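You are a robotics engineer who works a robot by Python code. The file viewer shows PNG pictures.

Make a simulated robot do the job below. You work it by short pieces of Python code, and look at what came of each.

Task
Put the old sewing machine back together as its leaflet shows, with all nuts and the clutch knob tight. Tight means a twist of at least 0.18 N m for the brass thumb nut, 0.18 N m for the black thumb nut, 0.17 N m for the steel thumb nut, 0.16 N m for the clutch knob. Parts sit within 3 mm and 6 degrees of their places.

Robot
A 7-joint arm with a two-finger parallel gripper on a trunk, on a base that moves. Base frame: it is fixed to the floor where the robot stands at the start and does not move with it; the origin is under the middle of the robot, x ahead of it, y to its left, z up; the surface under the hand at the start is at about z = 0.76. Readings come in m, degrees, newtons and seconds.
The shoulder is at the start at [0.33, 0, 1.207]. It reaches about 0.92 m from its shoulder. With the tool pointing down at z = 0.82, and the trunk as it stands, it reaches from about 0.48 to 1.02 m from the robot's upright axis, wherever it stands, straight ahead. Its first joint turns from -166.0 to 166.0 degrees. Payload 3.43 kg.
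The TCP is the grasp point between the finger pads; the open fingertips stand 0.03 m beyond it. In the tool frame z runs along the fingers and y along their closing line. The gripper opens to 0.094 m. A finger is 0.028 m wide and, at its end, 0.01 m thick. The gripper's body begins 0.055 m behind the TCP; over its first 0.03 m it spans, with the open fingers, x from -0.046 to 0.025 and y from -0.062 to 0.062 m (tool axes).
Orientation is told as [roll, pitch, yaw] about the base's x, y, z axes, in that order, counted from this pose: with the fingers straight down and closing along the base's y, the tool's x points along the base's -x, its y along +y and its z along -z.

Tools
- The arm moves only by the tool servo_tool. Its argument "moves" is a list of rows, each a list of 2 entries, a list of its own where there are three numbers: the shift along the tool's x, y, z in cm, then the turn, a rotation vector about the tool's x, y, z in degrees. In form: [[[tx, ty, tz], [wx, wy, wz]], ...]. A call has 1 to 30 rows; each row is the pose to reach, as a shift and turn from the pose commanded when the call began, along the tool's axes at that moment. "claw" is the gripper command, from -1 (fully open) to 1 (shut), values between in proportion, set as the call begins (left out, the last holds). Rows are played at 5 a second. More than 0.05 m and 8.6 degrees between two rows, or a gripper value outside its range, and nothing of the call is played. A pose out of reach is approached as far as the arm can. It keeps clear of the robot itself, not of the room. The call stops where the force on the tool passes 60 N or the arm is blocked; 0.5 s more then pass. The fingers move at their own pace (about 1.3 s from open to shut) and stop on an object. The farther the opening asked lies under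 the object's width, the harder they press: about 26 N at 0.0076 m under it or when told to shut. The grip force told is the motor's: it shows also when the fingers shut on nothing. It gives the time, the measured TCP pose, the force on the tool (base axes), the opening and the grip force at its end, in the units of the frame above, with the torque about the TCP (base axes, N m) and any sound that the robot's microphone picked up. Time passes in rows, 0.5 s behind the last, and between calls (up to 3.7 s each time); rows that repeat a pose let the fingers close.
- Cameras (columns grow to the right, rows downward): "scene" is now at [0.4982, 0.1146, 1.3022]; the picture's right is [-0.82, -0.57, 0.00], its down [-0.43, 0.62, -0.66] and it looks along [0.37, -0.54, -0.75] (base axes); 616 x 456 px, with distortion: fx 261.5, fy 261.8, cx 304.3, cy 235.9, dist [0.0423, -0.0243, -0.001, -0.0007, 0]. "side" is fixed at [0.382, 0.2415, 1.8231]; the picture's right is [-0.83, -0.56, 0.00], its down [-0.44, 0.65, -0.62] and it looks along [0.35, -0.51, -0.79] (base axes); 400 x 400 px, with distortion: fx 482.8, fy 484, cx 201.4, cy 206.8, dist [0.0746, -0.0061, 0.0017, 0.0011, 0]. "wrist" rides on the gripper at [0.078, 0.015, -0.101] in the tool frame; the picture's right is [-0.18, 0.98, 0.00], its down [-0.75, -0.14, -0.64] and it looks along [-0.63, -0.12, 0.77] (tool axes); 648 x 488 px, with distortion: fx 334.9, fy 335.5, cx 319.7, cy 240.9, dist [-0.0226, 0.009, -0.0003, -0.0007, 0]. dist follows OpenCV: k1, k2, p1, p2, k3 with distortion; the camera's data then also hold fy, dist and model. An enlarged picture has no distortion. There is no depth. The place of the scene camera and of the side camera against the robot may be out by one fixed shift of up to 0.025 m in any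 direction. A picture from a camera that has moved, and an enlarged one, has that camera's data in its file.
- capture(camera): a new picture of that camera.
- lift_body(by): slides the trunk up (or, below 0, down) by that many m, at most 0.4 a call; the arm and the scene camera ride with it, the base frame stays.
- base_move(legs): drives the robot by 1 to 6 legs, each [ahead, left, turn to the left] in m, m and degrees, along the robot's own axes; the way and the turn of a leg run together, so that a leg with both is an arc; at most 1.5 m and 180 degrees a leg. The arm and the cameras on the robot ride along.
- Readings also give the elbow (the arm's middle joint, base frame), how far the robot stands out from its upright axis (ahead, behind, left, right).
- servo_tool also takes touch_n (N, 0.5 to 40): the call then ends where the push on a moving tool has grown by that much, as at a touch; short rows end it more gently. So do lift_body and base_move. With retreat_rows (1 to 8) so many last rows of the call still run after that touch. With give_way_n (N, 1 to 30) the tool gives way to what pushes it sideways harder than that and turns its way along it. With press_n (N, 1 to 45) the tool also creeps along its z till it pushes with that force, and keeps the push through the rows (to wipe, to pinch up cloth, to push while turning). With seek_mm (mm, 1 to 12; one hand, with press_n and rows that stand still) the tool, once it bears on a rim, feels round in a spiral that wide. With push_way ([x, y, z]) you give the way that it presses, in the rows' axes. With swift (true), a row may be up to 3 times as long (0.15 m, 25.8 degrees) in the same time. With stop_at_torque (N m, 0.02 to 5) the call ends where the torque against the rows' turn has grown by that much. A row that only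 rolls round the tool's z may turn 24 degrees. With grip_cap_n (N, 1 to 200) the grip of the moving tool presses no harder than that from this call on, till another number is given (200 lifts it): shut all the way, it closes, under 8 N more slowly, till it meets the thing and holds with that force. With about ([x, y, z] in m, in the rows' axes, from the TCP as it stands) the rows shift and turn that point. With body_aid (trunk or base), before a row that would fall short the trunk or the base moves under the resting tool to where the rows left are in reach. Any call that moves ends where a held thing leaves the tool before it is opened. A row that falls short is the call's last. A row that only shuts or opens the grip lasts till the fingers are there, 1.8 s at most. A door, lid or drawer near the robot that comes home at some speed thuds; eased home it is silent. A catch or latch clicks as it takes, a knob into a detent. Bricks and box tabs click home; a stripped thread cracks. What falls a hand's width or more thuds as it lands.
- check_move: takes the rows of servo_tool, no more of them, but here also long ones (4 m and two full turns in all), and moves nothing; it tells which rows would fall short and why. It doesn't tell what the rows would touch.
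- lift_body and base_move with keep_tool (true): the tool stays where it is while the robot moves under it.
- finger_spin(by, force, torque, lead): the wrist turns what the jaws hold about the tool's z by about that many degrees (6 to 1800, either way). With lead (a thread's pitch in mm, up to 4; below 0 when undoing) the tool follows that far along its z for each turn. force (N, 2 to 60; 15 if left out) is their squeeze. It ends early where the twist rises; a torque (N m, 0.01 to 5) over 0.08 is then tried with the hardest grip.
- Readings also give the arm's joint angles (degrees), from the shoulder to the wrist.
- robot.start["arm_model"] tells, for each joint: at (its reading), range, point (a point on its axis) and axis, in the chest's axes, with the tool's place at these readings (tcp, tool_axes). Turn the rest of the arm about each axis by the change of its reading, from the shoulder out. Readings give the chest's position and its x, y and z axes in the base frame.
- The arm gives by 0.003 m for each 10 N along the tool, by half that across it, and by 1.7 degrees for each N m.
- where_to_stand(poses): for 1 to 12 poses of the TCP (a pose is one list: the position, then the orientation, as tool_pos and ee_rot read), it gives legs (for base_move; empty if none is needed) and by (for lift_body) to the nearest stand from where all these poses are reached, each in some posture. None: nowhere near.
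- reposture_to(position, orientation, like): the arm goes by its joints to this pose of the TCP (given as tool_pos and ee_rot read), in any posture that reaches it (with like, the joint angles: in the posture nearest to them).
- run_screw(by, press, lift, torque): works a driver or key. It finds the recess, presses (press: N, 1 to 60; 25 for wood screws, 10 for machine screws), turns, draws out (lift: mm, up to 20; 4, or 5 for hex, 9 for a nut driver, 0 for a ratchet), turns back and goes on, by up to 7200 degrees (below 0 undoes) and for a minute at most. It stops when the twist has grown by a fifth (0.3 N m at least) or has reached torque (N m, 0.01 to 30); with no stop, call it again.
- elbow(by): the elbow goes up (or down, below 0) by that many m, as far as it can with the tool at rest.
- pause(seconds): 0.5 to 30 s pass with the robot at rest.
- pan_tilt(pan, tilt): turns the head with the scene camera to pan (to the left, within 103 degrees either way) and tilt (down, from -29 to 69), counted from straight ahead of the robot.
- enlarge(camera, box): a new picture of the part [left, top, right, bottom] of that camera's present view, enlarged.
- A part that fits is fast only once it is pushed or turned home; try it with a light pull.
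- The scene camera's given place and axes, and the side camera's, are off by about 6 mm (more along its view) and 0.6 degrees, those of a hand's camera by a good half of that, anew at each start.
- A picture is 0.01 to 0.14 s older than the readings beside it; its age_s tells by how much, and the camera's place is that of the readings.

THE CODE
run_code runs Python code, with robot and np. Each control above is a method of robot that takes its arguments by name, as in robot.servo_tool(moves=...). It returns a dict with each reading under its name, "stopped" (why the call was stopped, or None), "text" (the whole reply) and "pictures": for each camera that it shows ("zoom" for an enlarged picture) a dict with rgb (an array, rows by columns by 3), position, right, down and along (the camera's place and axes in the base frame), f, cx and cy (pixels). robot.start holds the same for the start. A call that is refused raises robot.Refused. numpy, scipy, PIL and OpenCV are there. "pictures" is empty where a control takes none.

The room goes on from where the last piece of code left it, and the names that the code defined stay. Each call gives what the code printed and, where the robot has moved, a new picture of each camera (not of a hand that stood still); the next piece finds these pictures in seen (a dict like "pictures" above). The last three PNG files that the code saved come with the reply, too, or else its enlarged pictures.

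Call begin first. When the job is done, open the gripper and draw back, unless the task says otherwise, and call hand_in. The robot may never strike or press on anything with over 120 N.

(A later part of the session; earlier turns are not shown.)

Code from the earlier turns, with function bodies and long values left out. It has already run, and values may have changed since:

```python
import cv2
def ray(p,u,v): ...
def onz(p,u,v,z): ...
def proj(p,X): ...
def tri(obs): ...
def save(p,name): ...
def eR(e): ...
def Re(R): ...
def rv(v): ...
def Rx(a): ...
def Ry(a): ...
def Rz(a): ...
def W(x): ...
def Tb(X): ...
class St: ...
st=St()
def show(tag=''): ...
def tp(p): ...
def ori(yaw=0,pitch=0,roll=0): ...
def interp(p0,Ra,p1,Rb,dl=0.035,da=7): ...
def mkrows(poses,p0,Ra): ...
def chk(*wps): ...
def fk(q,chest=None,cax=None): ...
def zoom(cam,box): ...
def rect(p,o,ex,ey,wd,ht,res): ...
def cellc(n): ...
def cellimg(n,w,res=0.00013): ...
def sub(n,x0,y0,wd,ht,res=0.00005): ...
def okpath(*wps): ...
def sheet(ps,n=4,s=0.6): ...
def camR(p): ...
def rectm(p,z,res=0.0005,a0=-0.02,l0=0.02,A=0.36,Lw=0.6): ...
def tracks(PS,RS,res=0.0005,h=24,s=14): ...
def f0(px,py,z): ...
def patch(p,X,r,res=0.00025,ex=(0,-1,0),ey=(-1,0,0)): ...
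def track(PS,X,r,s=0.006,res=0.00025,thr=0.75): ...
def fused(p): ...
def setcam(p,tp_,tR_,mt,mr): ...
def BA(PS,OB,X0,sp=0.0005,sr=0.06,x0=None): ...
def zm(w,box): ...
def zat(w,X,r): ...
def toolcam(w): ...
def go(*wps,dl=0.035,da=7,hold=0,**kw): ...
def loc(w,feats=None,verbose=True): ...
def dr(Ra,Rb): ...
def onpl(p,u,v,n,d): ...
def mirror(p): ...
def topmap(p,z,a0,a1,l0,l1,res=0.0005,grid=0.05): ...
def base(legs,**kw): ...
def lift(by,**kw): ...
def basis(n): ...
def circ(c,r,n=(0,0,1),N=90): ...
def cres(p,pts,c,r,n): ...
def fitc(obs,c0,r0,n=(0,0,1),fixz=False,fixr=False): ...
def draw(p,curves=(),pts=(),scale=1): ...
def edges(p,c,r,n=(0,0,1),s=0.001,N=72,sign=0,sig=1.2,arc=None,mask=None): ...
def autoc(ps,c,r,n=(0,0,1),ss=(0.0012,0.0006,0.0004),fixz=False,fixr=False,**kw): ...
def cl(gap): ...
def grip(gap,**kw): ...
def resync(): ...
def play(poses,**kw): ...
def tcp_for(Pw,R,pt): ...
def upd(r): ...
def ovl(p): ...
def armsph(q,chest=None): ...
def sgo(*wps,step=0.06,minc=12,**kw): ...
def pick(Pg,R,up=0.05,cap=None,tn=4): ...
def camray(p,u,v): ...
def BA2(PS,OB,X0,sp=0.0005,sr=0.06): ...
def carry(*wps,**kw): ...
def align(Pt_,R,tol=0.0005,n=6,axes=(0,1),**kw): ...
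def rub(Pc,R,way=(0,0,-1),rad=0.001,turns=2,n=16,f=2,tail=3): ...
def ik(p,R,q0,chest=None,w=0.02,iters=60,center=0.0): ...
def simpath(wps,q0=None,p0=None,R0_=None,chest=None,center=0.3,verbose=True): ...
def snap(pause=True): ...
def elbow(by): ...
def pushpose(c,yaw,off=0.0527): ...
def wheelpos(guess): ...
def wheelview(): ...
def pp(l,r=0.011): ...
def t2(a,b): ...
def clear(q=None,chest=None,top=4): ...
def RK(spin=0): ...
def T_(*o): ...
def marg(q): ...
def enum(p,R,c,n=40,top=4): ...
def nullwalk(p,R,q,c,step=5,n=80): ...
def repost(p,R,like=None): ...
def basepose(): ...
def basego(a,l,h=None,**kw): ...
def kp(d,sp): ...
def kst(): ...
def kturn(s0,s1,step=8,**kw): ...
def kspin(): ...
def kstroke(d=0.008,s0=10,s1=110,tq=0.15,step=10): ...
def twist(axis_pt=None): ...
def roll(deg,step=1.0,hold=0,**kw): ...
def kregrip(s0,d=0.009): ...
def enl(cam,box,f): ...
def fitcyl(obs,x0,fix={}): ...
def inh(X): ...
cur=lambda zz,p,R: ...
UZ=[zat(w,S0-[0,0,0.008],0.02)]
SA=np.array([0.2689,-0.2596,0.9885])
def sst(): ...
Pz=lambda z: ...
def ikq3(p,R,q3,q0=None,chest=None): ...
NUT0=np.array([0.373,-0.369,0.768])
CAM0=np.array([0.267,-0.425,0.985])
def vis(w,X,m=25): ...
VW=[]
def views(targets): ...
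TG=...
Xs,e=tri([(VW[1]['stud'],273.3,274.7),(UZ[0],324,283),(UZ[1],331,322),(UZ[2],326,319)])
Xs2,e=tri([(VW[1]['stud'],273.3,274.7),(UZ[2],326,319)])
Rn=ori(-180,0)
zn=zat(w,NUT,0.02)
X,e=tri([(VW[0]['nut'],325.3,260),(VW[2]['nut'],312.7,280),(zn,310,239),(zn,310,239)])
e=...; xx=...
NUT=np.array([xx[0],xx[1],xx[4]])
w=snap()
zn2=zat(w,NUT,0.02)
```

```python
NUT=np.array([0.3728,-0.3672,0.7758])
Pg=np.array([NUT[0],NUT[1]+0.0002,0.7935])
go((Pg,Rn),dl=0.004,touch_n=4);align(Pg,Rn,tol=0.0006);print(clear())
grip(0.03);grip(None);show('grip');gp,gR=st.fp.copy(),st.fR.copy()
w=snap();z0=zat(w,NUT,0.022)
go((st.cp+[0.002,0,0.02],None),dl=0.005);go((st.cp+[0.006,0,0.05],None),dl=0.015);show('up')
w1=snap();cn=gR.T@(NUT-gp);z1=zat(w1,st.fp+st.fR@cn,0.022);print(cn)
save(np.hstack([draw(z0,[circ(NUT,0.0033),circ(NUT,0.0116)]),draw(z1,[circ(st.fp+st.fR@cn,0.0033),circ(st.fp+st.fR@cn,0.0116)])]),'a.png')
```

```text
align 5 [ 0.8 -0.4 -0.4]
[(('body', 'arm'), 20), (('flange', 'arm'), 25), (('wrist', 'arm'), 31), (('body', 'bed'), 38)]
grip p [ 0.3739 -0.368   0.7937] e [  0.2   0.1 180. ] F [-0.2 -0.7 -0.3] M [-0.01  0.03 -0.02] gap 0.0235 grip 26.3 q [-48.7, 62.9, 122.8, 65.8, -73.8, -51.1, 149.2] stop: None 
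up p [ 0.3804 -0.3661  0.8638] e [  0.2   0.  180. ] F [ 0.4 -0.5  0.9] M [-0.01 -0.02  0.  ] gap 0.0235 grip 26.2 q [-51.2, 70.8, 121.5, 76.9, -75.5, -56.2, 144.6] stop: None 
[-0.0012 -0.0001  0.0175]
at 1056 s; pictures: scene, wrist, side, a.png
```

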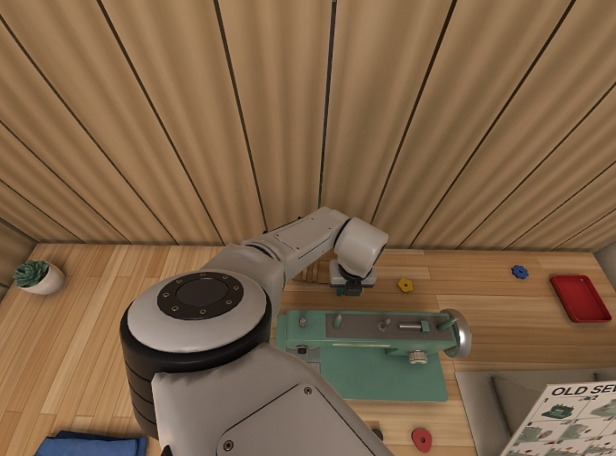

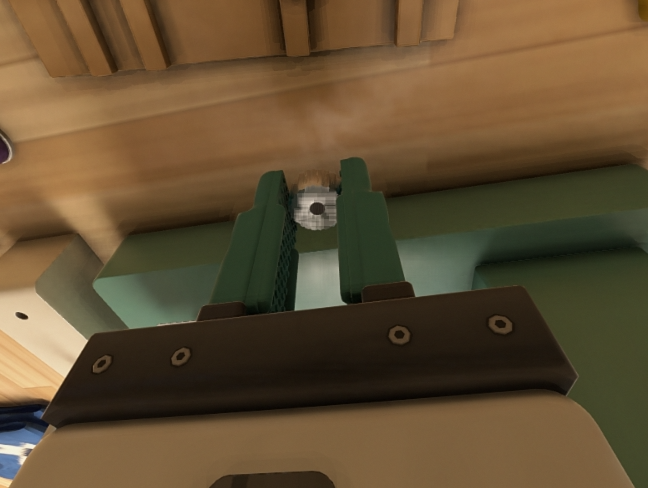

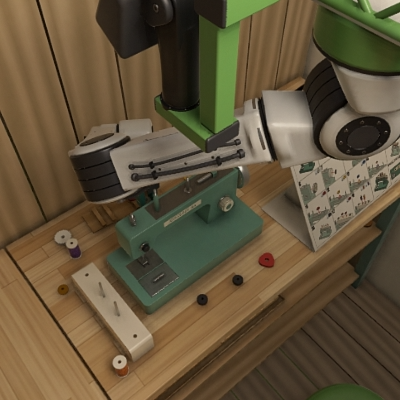

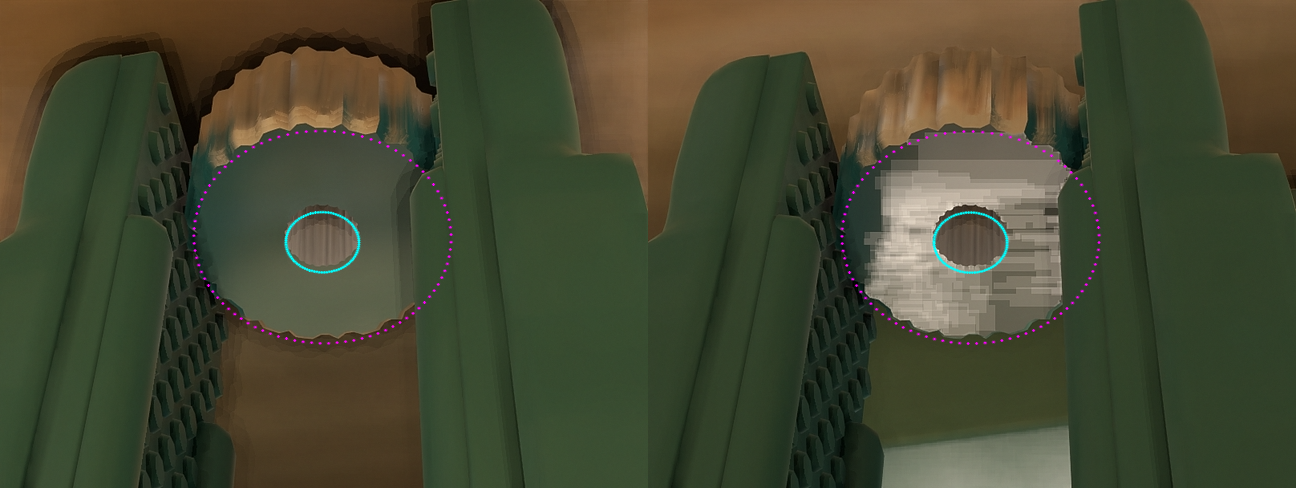

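```python
cn=np.array([-0.0006,0.0001,0.033])
SA=np.array([0.2684,-0.2595,0.9892])
ok=sgo(([0.385,-0.367,1.08],Rn),minc=20)
wp=[([0.33,-0.32,1.09],ori(-100,0)),([0.28,-0.27,1.08],ori(-10,0)),([0.2684,-0.2595,1.06],ori(80,0))]
simpath(wp)
if ok and carry(*wp,minc=30):
    show();w=snap();z=zat(w,SA-[0,0,0.005],0.02);save(draw(z,[circ(SA,0.002),circ(SA-[0,0,0.012],0.003)]),'a.png')
```

```text
[(('cam', 'wall'), 53), (('fore', 'wall'), 72), (('wrist', 'wall'), 76), (('flange', 'wall'), 123)]
[ 0.33 -0.32  1.09] [-71.  82. 101. 108. -79. -82.  63.] err 0.0 [(('body', 'posts'), 123), (('fore', 'wall'), 132), (('wrist', 'wall'), 136)]
[ 0.28 -0.27  1.08] [-83.  81. 102. 113. -76. -82. -21.] err 0.0 [(('body', 'posts'), 112), (('flange', 'posts'), 138), (('cam', 'posts'), 157)]
[ 0.268 -0.26   1.06 ] [ -87.   77.  103.  113.  -73.  -83. -108.] err 0.0 [(('body', 'posts'), 92), (('flange', 'posts'), 118), (('cam', 'posts'), 127)]
would fall short: row 3 (row 3: the arm would meet the robot's body; short by 0.007 m and 78.0 degrees; another posture of the arm reaches the last pose; with body_aid the robot looks for a place from which the rows are in reach)
at 1060 s; pictures: scene, wrist, side
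```

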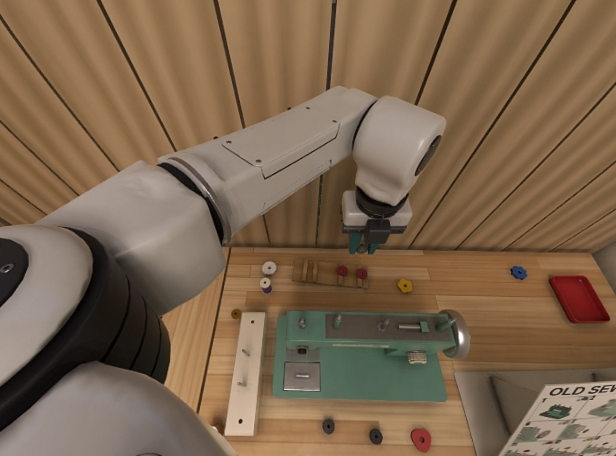

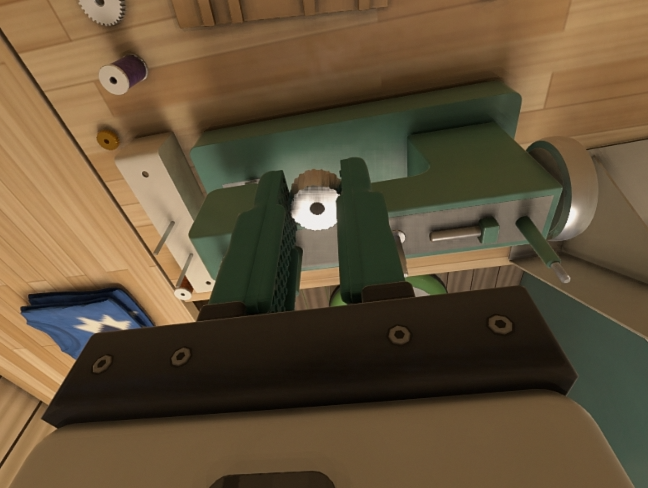

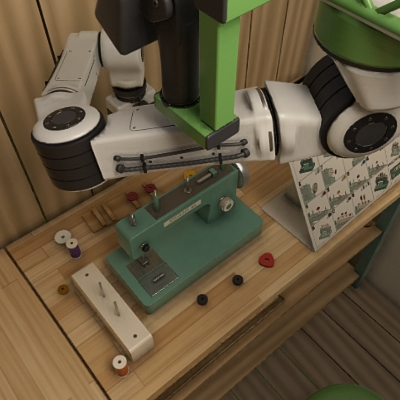

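```python
carry(([0.34,-0.33,1.09],ori(-100,0)),minc=30)
basego(-0.52,-0.46,0,keep_tool=True);show()
wp=[([0.28,-0.27,1.08],ori(-10,0)),([0.2684,-0.2595,1.06],ori(80,0))]
simpath(wp)
if carry(*wp,minc=30):
    show();w=snap();z=zat(w,SA-[0,0,0.005],0.02);save(draw(z,[circ(SA,0.002),circ(SA-[0,0,0.012],0.003)]),'a.png')
```

```text
[(('fore', 'wall'), 122), (('wrist', 'wall'), 126), (('body', 'posts'), 127), (('body', 'wall'), 153)]
chest [-0.1899 -0.4565  1.4025] [0.0475, -0.2045, -14.8] None
axis (array([-0.5172, -0.4612]), 0.29999999999999893)
 p [ 0.3407 -0.3299  1.0912] e [  -0.1    0.1 -100.1] F [ 0.9  0.5 -1.1] M [ 0.01 -0.02  0.03] gap 0.0232 grip 26.4 q [-54.7, 80.1, 94.0, 76.9, -81.2, -84.0, 77.4] stop: None 
[ 0.28 -0.27  1.08] [-67.  80.  96.  86. -80. -83. -10.] err 0.0 [(('body', 'posts'), 111), (('flange', 'posts'), 138), (('cam', 'posts'), 157)]
[ 0.268 -0.26   1.06 ] [-70.  77.  97.  87. -77. -83. -98.] err 0.0 [(('body', 'posts'), 92), (('flange', 'posts'), 118), (('cam', 'posts'), 127)]
would fall short: row 2 (row 2: the arm would meet the robot's body; short by 0.008 m and 88.0 degrees; another posture of the arm reaches the last pose; with body_aid the robot looks for a place from which the rows are in reach)
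at 1068 s; pictures: scene, wrist, side
```

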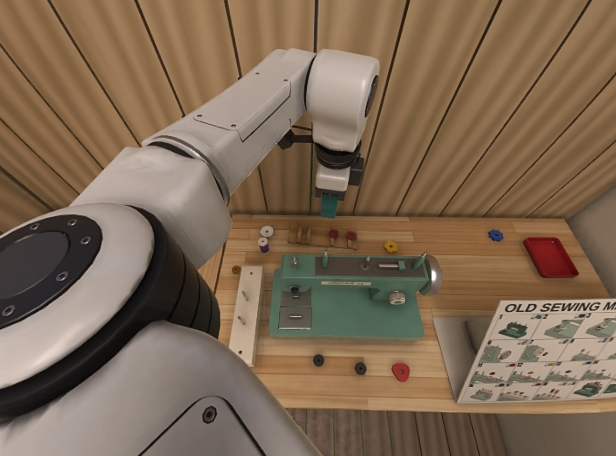

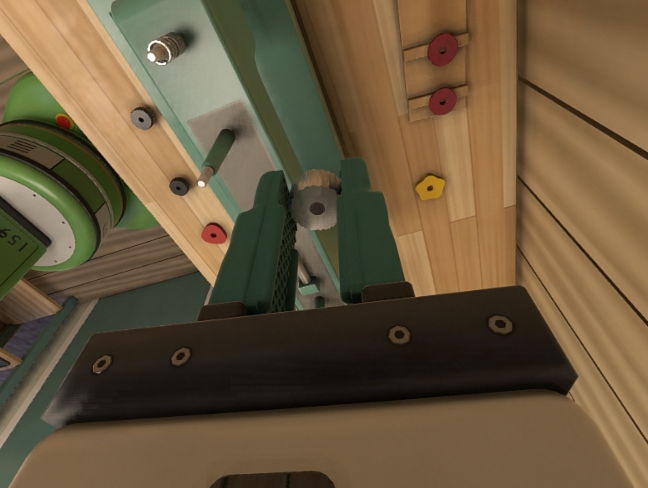

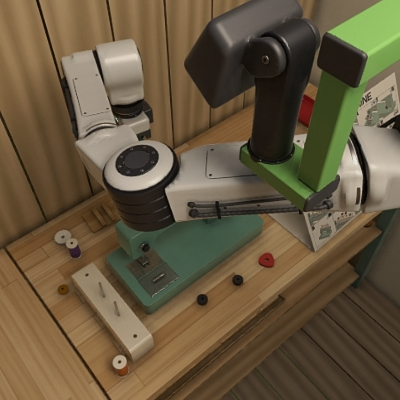

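```python
for wps in ([([0.2684,-0.2595,1.06],ori(-100,0))],[([0.2684,-0.2595,1.06],ori(-100,0)),([0.2684,-0.2595,1.06],ori(-10,0))],[([0.2684,-0.2595,1.06],ori(-100,0)),([0.2684,-0.2595,1.06],ori(60,0))],[([0.2684,-0.2595,1.02],ori(-100,0)),([0.2684,-0.2595,1.02],ori(60,0))],[([0.2684,-0.2595,1.02],ori(-100,0)),([0.2684,-0.2595,1.02],ori(-190,0))]):
    print(okpath(*wps))
```

```text
True
True
True
True
True
at 1068 s; pictures: scene, wrist, side
```

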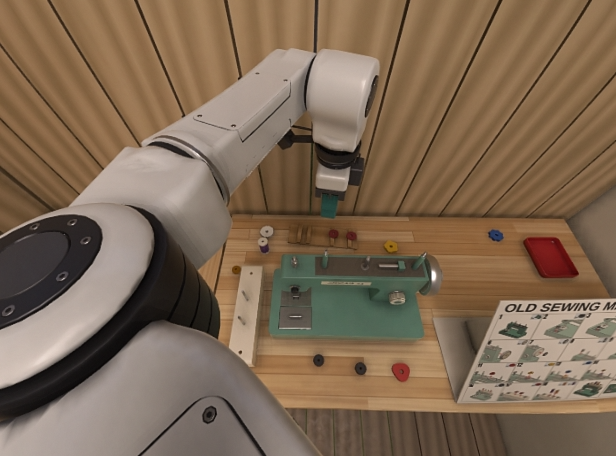

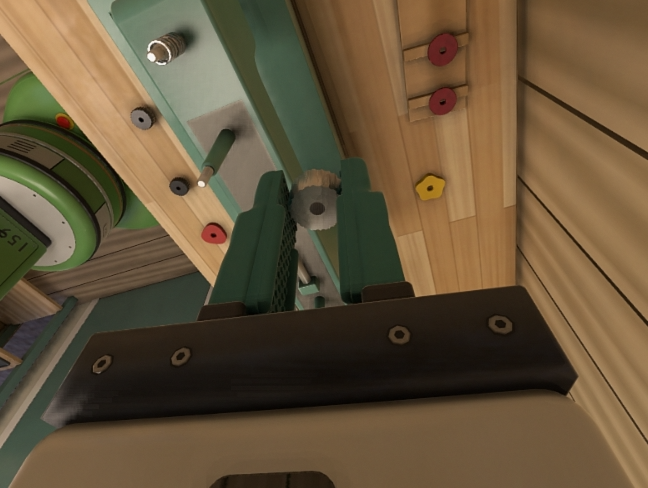

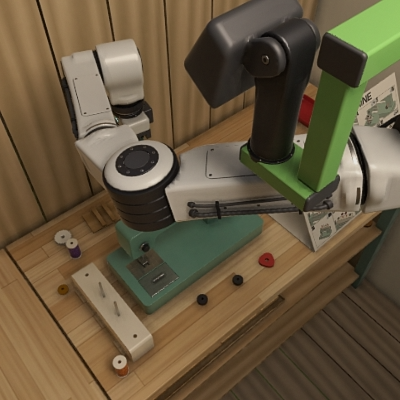

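```python
if carry(([0.28,-0.27,1.08],ori(-10,0)),minc=30) and carry(([0.2684,-0.2595,1.05],ori(110,0)),minc=30):
    show();w=snap();z=zat(w,SA-[0,0,0.005],0.02);save(draw(z,[circ(SA,0.002),circ(SA-[0,0,0.012],0.003)]),'a.png')
```

```text
[(('body', 'posts'), 112), (('flange', 'posts'), 138), (('cam', 'posts'), 158), (('body', 'arm'), 181)]
[(('body', 'posts'), 81), (('flange', 'posts'), 107), (('cam', 'posts'), 115), (('body', 'arm'), 150)]
 p [ 0.2676 -0.2606  1.0493] e [  0.2   0.1 109.8] F [ 1.2 -1.2 -0.5] M [ 0.03 -0.02  0.03] gap 0.0232 grip 26.5 q [-70.5, 64.3, 83.7, 87.3, -64.0, -94.7, -123.8] stop: None
at 1080 s; pictures: scene, wrist, side, a.png
```

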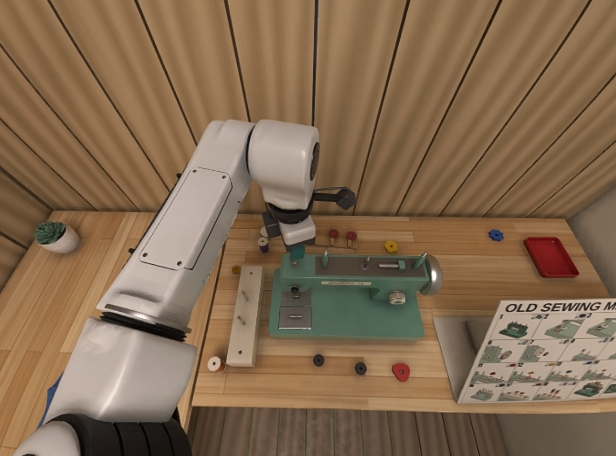

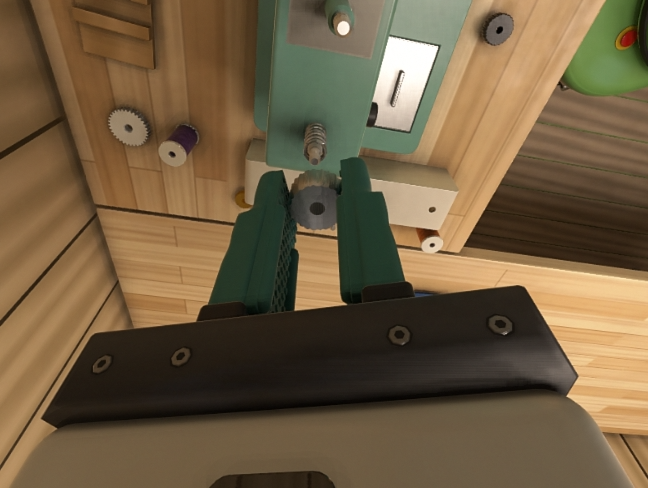

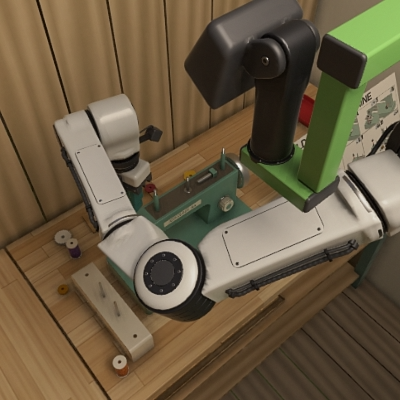

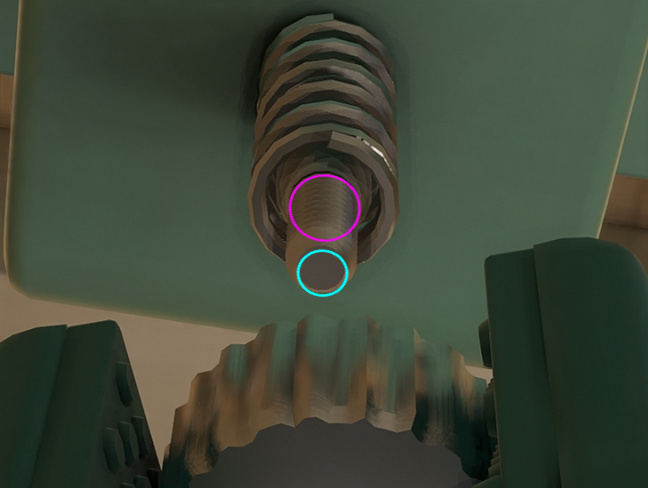

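```python
elbow(0.07)
class N: pass
N.ax=SA.copy();N.pt=cn.copy();N.yaw=110
def npose(z,yaw=None,pt=None):
    R=ori(N.yaw if yaw is None else yaw,0);return tcp_for([N.ax[0],N.ax[1],z],R,N.pt if pt is None else pt),R
def nst(): return ((st.fp+st.fR@N.pt-N.ax)*1e3).round(1)
def nput(depth=0.008):
    st.filt=True
    go(npose(N.ax[2]+0.006),dl=0.01);align(*npose(N.ax[2]+0.002),tol=0.0005)
    st.filt=False
    r=go(npose(N.ax[2]-depth),dl=0.001,touch_n=2.5);print('put',nst(),st.F.round(1),st.M.round(2));return r
r=nput(0.012)
w=snap();save(zat(w,SA-[0,0,0.005],0.025)['rgb'],'a.png')
```

```text
elbow [-0.0325 -0.134   1.3106] [ -69.5   76.1   97.6   86.2  -76.5  -81.9 -128.1] None [-1.  -0.6 -0.3]
align 1 [-0.   0.3 -1.2]
STOPPED stopped in row 4: the force on the tool changed by as much a
put [-0.4  0.4 -1.1] [ 2.4 -0.3 -0.9] [ 0.01 -0.07 -0.01]
at 1085 s; pictures: scene, wrist, side, a.png
```

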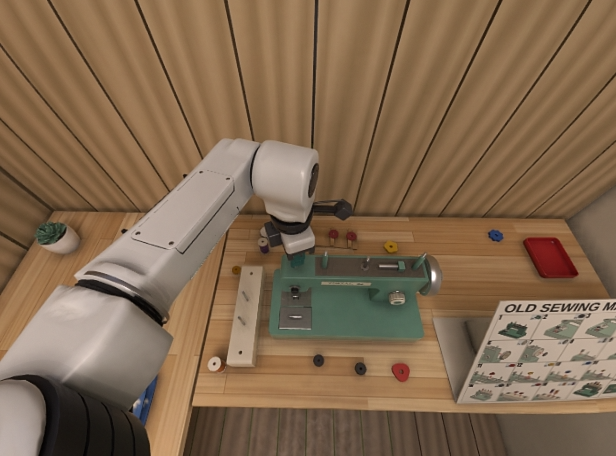

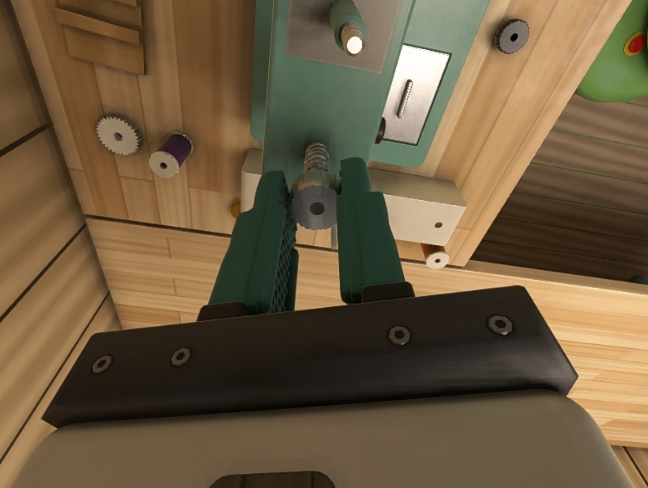

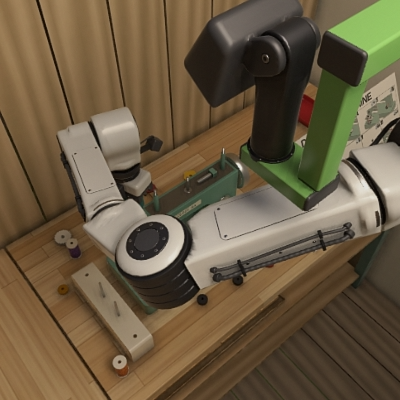

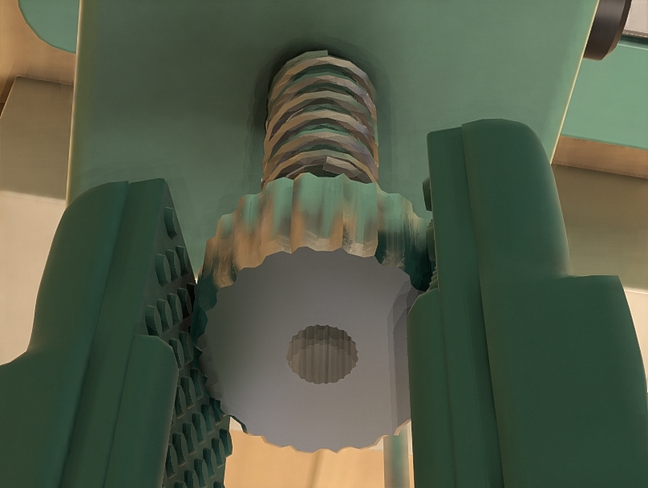

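```python
N.ax[0]+=0.0003
r=go(npose(N.ax[2]-0.012),dl=0.001,touch_n=4);print('put',nst(),st.F.round(1),st.M.round(2))
```

```text
STOPPED stopped in row 8: the force on the tool changed by as much a
put [ 1.  -0.3 -6.7] [ 0.4 -1.4 -1.2] [-0.03 -0.05 -0.01]
at 1087 s; pictures: scene, wrist, side
```

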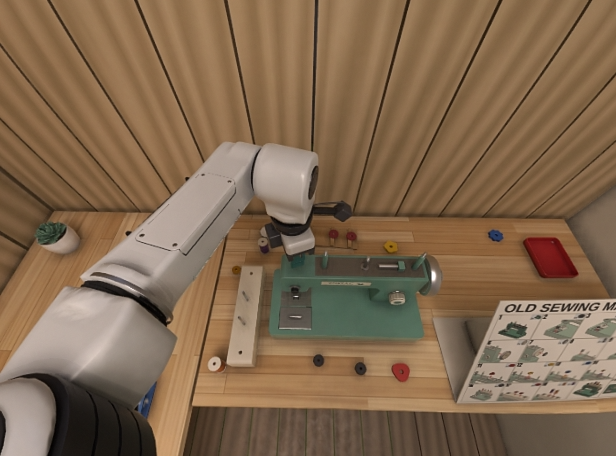

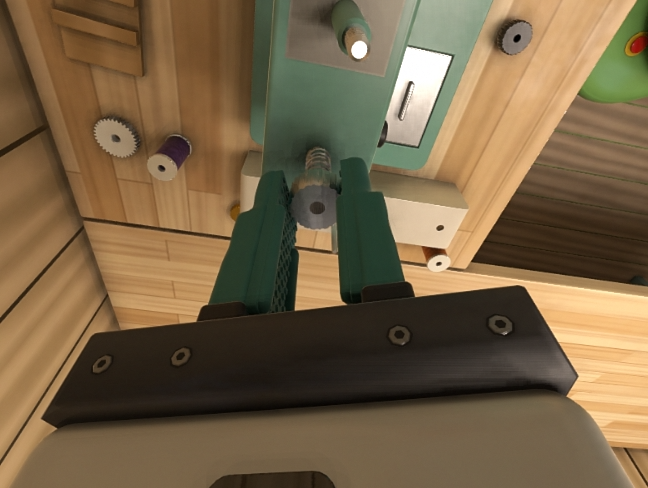

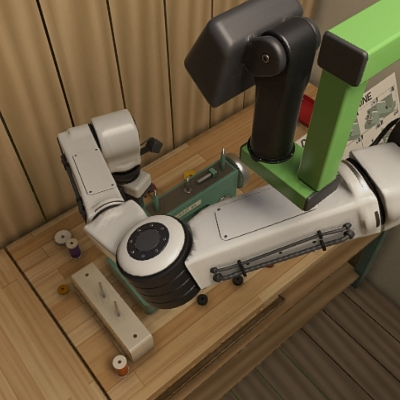

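```python
def cyaw():
    M=st.cR@ori(0,0).T;y=np.degrees(np.arctan2(M[1,0],M[0,0]))
    return y+360*np.round((N.yaw-y)/360)
def nturn(deg,step=8,press=None,tq=0.12,lead=0.001):
    "clockwise turn about the nut's axis"
    y0=cyaw();z0=(st.cp+st.cR@N.pt)[2];n=int(np.ceil(abs(deg)/step));st.filt=False
    ps=[npose(z0-(0 if press else lead*deg/360*(i+1)/n),y0-deg*(i+1)/n) for i in range(n)]
    kw={'stop_at_torque':tq} if tq else {}
    if press: kw['press_n']=press
    r=play(ps,**kw)
    N.yaw=y0-deg
    if r['stopped']: N.yaw=y0-deg/2;N.yaw=cyaw()
    elif press: st.cp=np.array([ps[-1][0][0],ps[-1][0][1],st.fp[2]-0.0003*press]);st.cR=ps[-1][1].copy()
    print('turn',round(N.yaw),nst(),'F',st.F.round(1),'tw',round(twist(),3),st.gap,'q',st.q[[2,6]],clear(top=1))
    return r
r=nturn(130,press=3)
if not r['stopped']: r=nturn(130,press=3)
```

```text
turn -20 [-0.1  0.3 -7.6] F [3.7 0.8 3. ] tw 0.05 0.0232 q [102.9   1.9] [(('body', 'posts'), 47)]
turn -150 [-0.3  0.7 -7.7] F [ 5.9 -1.5  2.8] tw 0.02 0.0226 q [105.7 131.7] [(('body', 'posts'), 46)]
at 1095 s; pictures: scene, wrist, side
```

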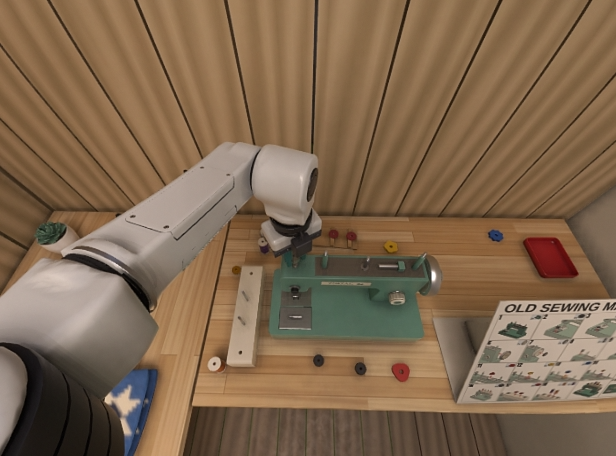

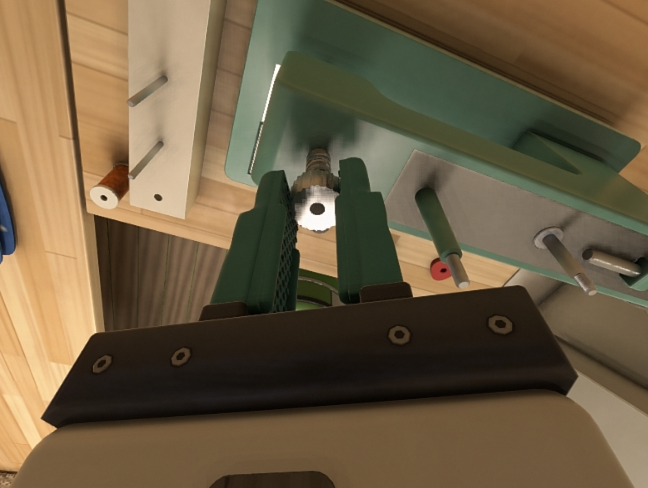

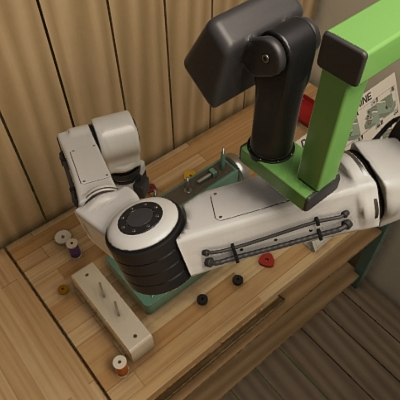

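```python
views(TG)
def nregrip(yaw,z,gap=0.034):
    "open, roll back to yaw with the nut's axis on the tool's z, centre, shut"
    if st.gap<gap-0.004: grip(gap)
    N.pt=np.array([0,0.0001,0.033]);st.filt=True;st.k=min(st.k,2)
    y0=cyaw();play([npose(z,y0)])
    while abs(yaw-y0)>0.5:
        y1=y0+np.clip(yaw-y0,-160,160);n=int(np.ceil(abs(y1-y0)/20));p,R=st.cp.copy(),st.cR.copy()
        play([(p,R@Rz(-(y1-y0)*(i+1)/n)) for i in range(n)]);y0=y1;N.yaw=y0
    for i in range(6):
        if np.linalg.norm(nst()[:2])<0.55 and abs(nst()[2]-(z-N.ax[2])*1e3)<1.2: break
        go(npose(z+1e-5*(i%2+1),yaw))
    a=nst();st.filt=False;grip(None);print('regrip',i,a,nst(),st.gap,st.F.round(1),round(twist(),2),clear(top=1))
def nstroke(z,y0=120,deg=280,tq=0.12,gap=0.034):
    nregrip(y0,z,gap)
    r=nturn(deg/2,tq=tq)
    if not r['stopped']: r=nturn(deg/2,tq=tq)
    return r
r=nstroke(0.981)
```

```text
['w', 'stud', 'cam', 'pl']
regrip 3 [-0.2  0.5 -8.2] [-0.1  0.6 -8.5] 0.0224 [-0.2  0.8  0.9] 0.03 [(('body', 'posts'), 46)]
turn -20 [ 0.2 -0.5 -7.6] F [-0.1  2.4 -0.2] tw 0.04 0.0224 q [97.   3.5] [(('body', 'posts'), 46)]
turn -160 [-0.1  0.3 -7.8] F [-0.1  1.4  1.6] tw 0.03 0.0224 q [105.7 141.7] [(('body', 'posts'), 45)]
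at 1111 s; pictures: scene, wrist, side, 2322_zoom.png, 2323_zoom.png, 2324_zoom.png
```

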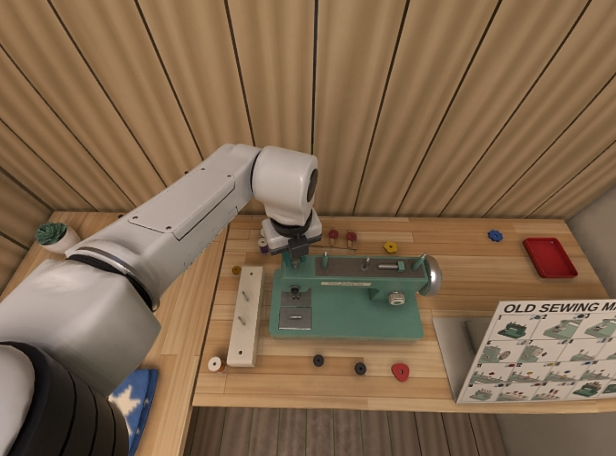

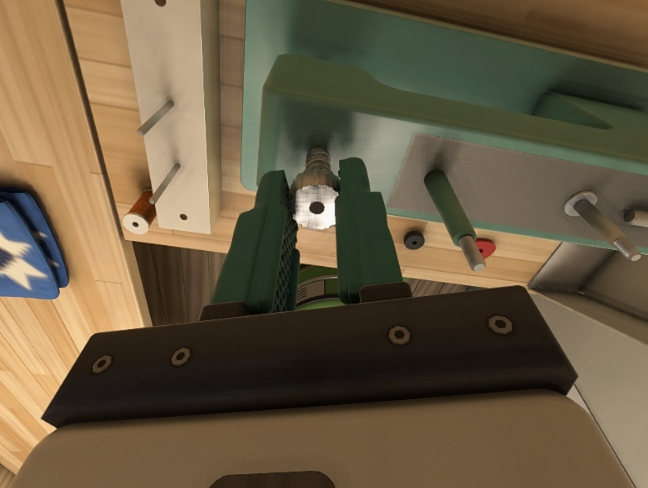

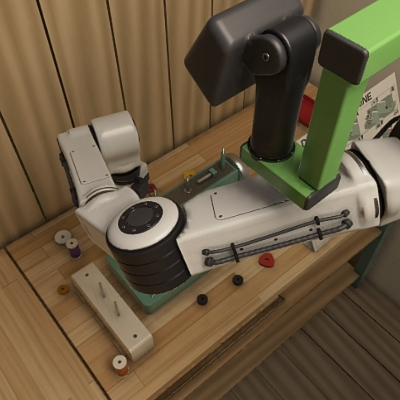

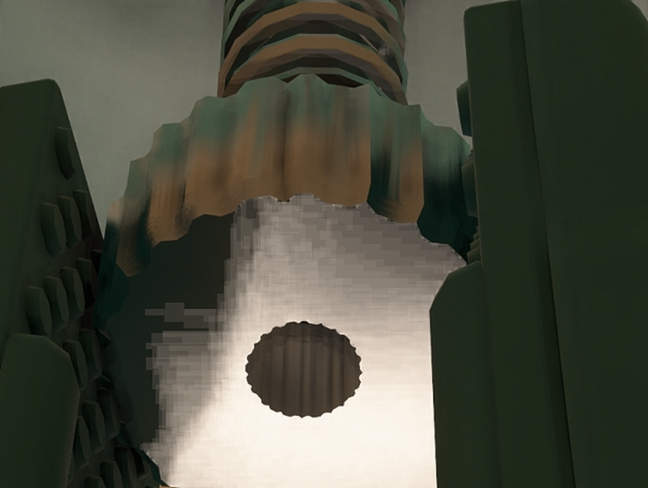

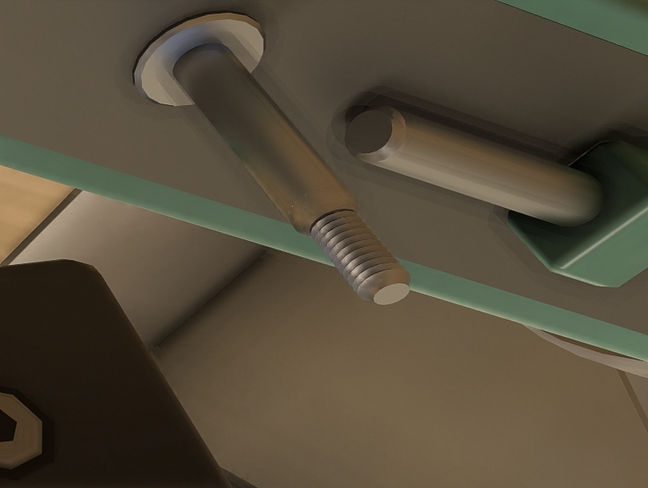

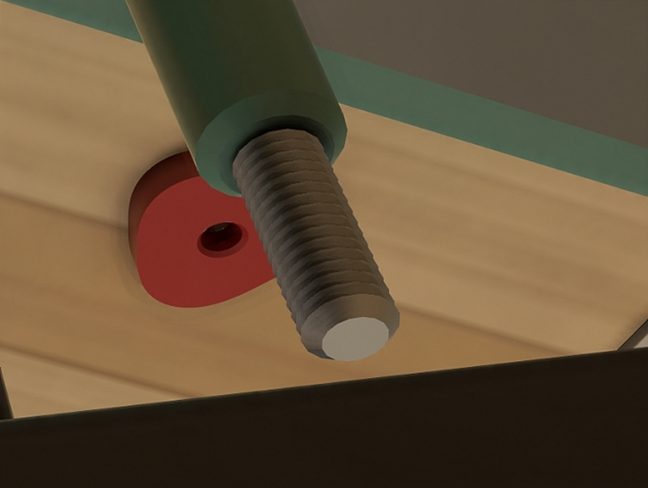

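```python
def szoom(X,r):
    s=tp(robot.capture(camera='scene')['pictures']['scene']);u,v=proj(s,X);h=r/np.linalg.norm(np.array(X)-s['position'])*262
    h=max(h,10);return tp(robot.enlarge(camera='scene',box=[int(u-h*1.33),int(v-h),int(u+h*1.33),int(v+h)])['pictures']['zoom'])
ims=[szoom(SA-[0,0,0.01],0.03)['rgb']]
for z in (0.9805,0.980):
    r=nstroke(z);ims.append(szoom(SA-[0,0,0.01],0.03)['rgb'])
    if r['stopped']: break
save(np.hstack(ims),'a.png')
```

```text
regrip 5 [ 0.7  0.6 -8.9] [  0.9  -1.3 -10.2] 0.0232 [0.5 0.7 0.3] 0.01 [(('body', 'posts'), 45)]
turn -20 [ 0.3 -0.5 -9.9] F [1.3 2.6 0.7] tw 0.04 0.0224 q [97.7  3.5] [(('body', 'posts'), 44)]
turn -160 [  0.4   0.2 -10.6] F [-3.5  2.9 -0.4] tw -0.01 0.0224 q [106.5 141.7] [(('body', 'posts'), 42)]
regrip 0 [-0.2  0.1 -8.2] [-1.   0.5 -9.1] 0.0236 [0.7 3.2 0.7] -0.02 [(('body', 'posts'), 45)]
turn -20 [-0.5  0.6 -9.3] F [-1.2  3.7 -0.1] tw 0.03 0.0224 q [98.3  3.3] [(('body', 'posts'), 44)]
turn -160 [  0.3   0.3 -10.1] F [ 4.8  3.2 -0.4] tw 0.041 0.0226 q [106.  141.5] [(('body', 'posts'), 43)]
at 1142 s; pictures: scene, wrist, side, a.png
```

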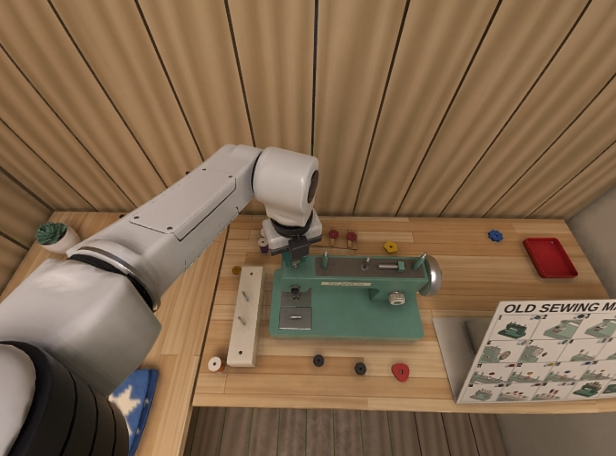

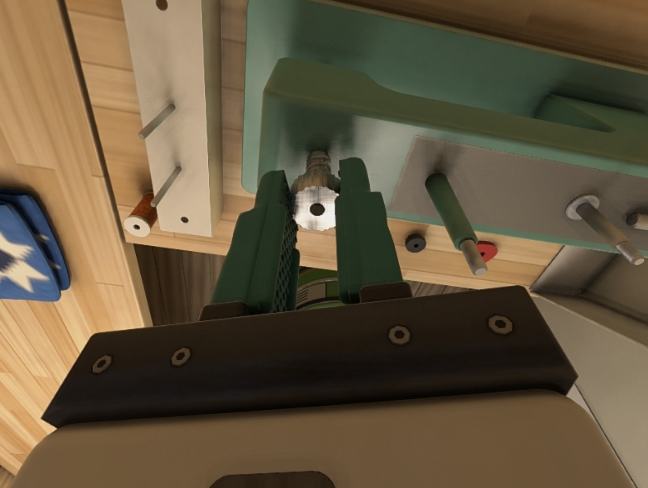

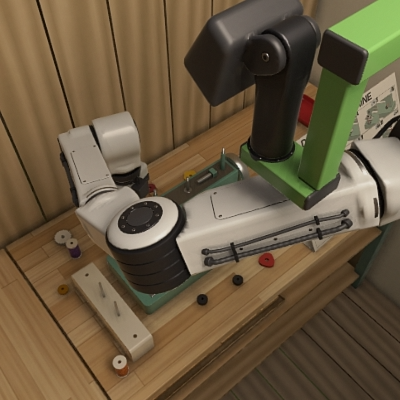

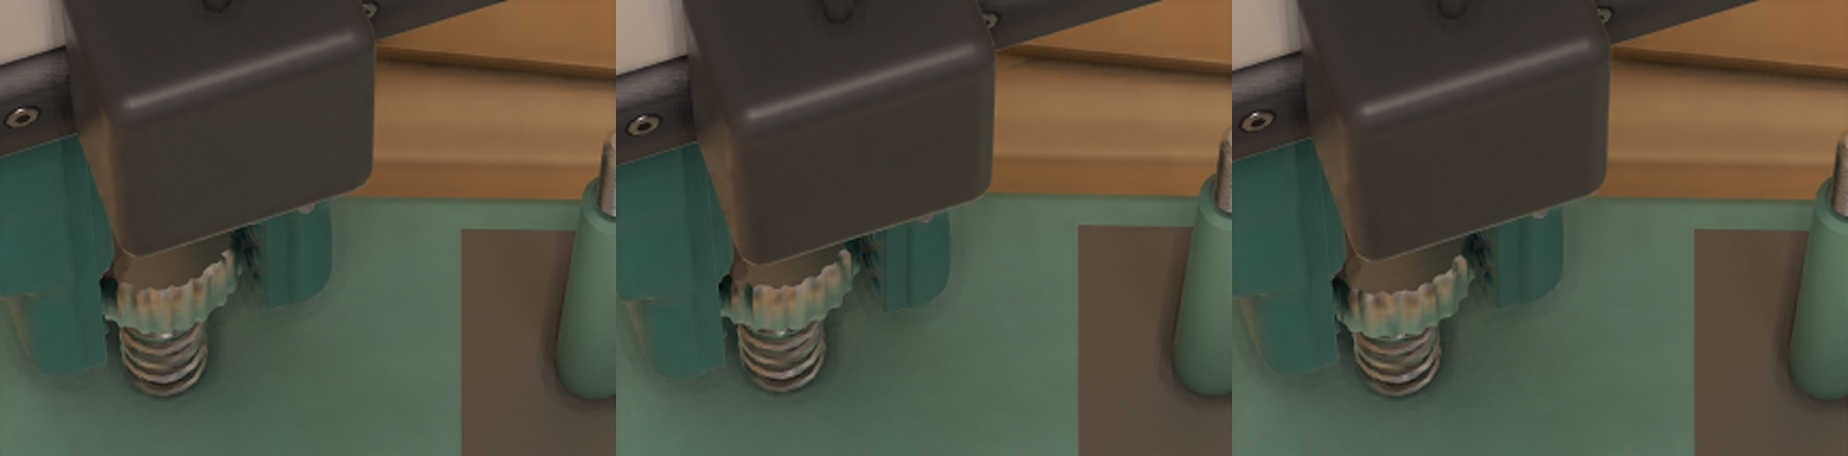

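```python
ims=[]
for z in (0.979,0.9785,0.978):
    r=nstroke(z);ims.append(szoom(SA-[0,0,0.01],0.03)['rgb'])
    if r['stopped']: break
save(np.hstack(ims),'a.png')
```

```text
regrip 4 [ -0.3   0.4 -10.7] [ 0.6 -0.7 -9.5] 0.0236 [2.6 0.3 1.3] -0.01 [(('body', 'posts'), 44)]
turn -20 [  0.4   0.4 -10. ] F [-1.5 -1.2 -0.5] tw 0.02 0.023 q [96.3  4.3] [(('body', 'posts'), 44)]
turn -160 [ 0.5  0.2 -9.7] F [-0.7  0.1  0. ] tw -0.02 0.0224 q [105.6 141.8] [(('body', 'posts'), 43)]
regrip 3 [  0.1   0.4 -10. ] [ -0.3   1.  -11.2] 0.0238 [0.5 2.6 0.8] 0.0 [(('body', 'posts'), 43)]
STOPPED stopped in row 8: the torque grew by the amount asked; the commanded pose is now the measured one
turn 67 [  0.6  -0.6 -10.8] F [0.5 0.5 0.5] tw -0.05 0.0226 q [ 88.2 -79.6] [(('body', 'posts'), 43)]
at 1171 s; pictures: scene, wrist, side, a.png
```

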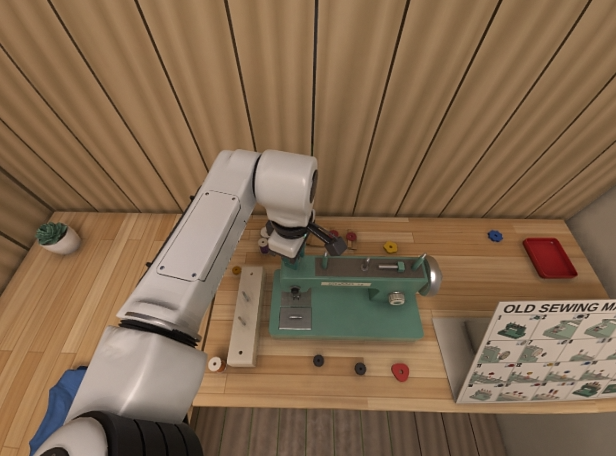

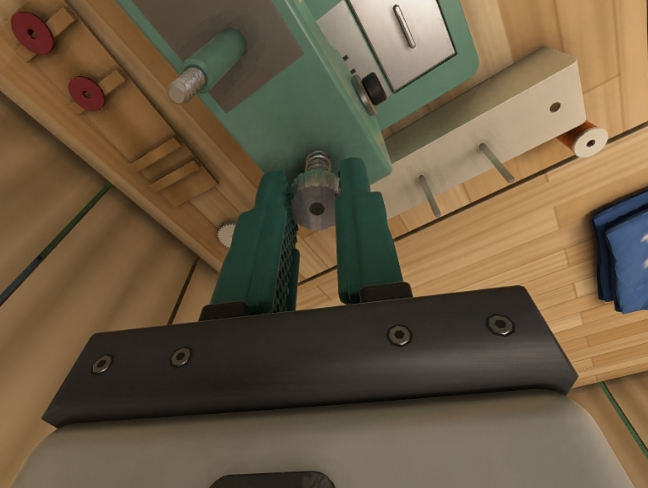

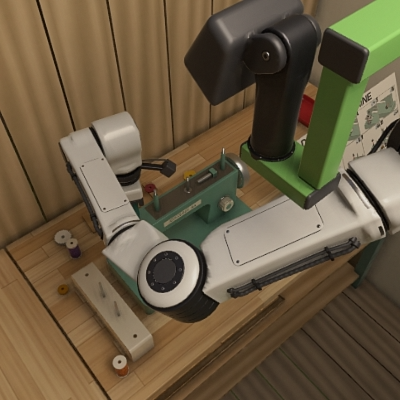

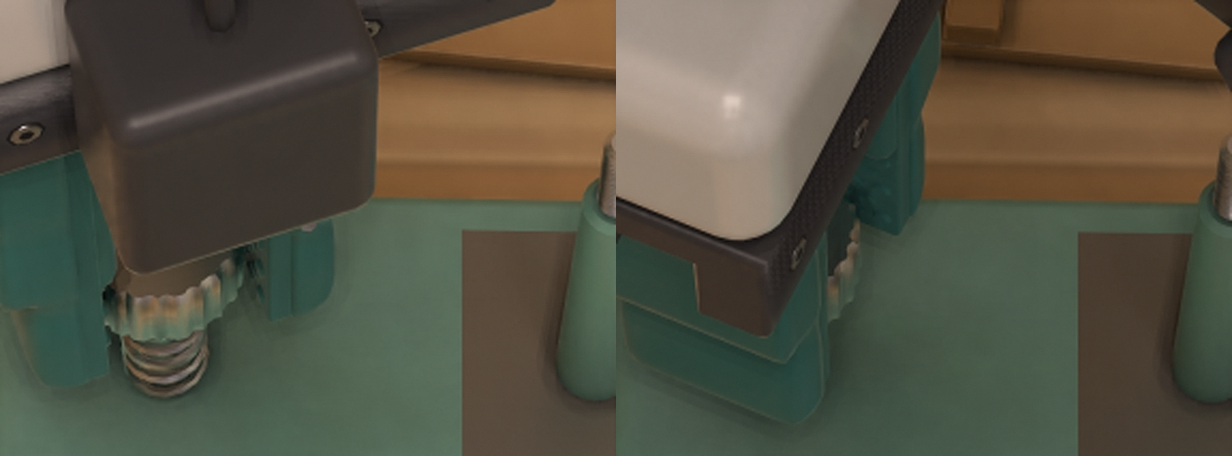

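```python
def tighten(goal=0.27,n=14,step=2.0):
    st.filt=False;L=[]
    for i in range(n):
        r=roll(step,step/3,hold=2);N.yaw=cyaw();t=twist();L.append(t)
        print(round(N.yaw,1),round(t,3),st.gap,st.F.round(1))
        if len(L)>1 and np.mean(L[-2:])>goal or t>goal+0.05: break
    return L
L=tighten()
```

```text
64.5 0.07 0.0226 [-1.4 -0.4  0.5]
62.5 0.07 0.0224 [-0.8 -1.8  1.5]
60.5 0.04 0.0224 [ 2.1 -0.8 -0.4]
58.5 0.06 0.0224 [-0.7 -0.1  0.7]
56.5 0.06 0.0224 [-4.  -0.4 -0.3]
54.5 0.09 0.0224 [-2.1 -0.9  1.3]
52.5 0.1 0.0224 [ 2.6 -0.7 -2.6]
50.5 0.06 0.0224 [3.  0.1 1.1]
48.5 0.1 0.0224 [-0.9  0.8  0.9]
46.5 0.11 0.0224 [ 3.  -0.4  0.4]
44.5 0.02 0.0224 [ 3.2 -0.1  0.4]
42.5 0.03 0.0224 [ 2.4 -1.5 -0.9]
40.5 0.07 0.0224 [ 0.2 -0.5  1.1]
38.5 0.08 0.0224 [-4.3 -1.  -2.7]
at 1187 s; pictures: scene, wrist, side
```

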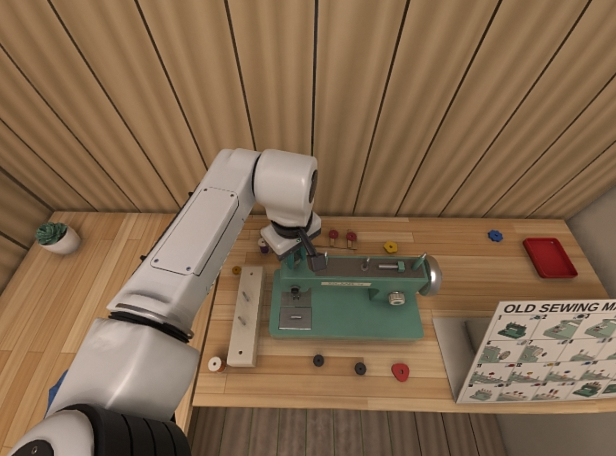

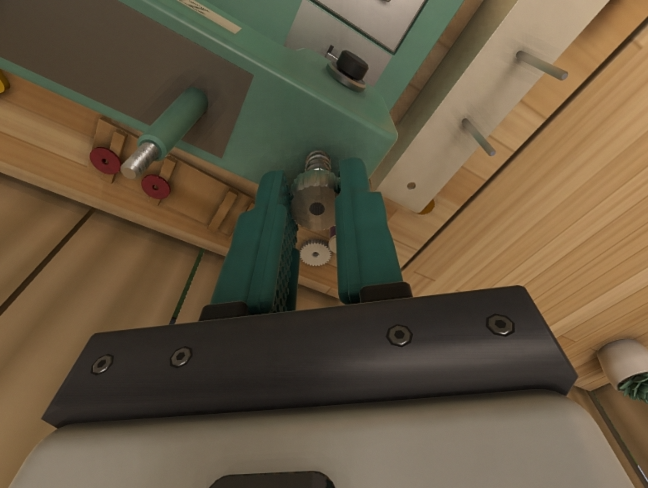

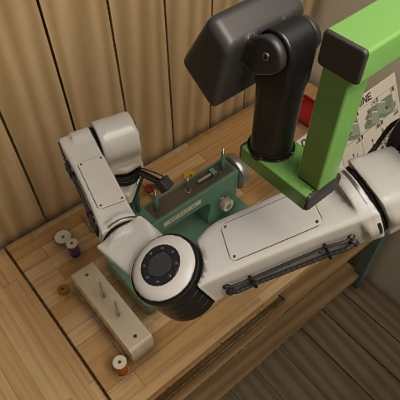

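```python
for i in range(12):
    r=nturn(12,step=3,tq=0.15)
    if r['stopped'] or twist()>0.16: break
```

```text
STOPPED stopped in row 3: the torque grew by the amount asked; the commanded pose is now the measured one
turn 32 [  0.2  -0.4 -10.6] F [-0.5 -0.8  0.9] tw -0.08 0.0224 q [ 91.5 -46.5] [(('body', 'posts'), 43)]
at 1188 s; pictures: scene, wrist, side
```

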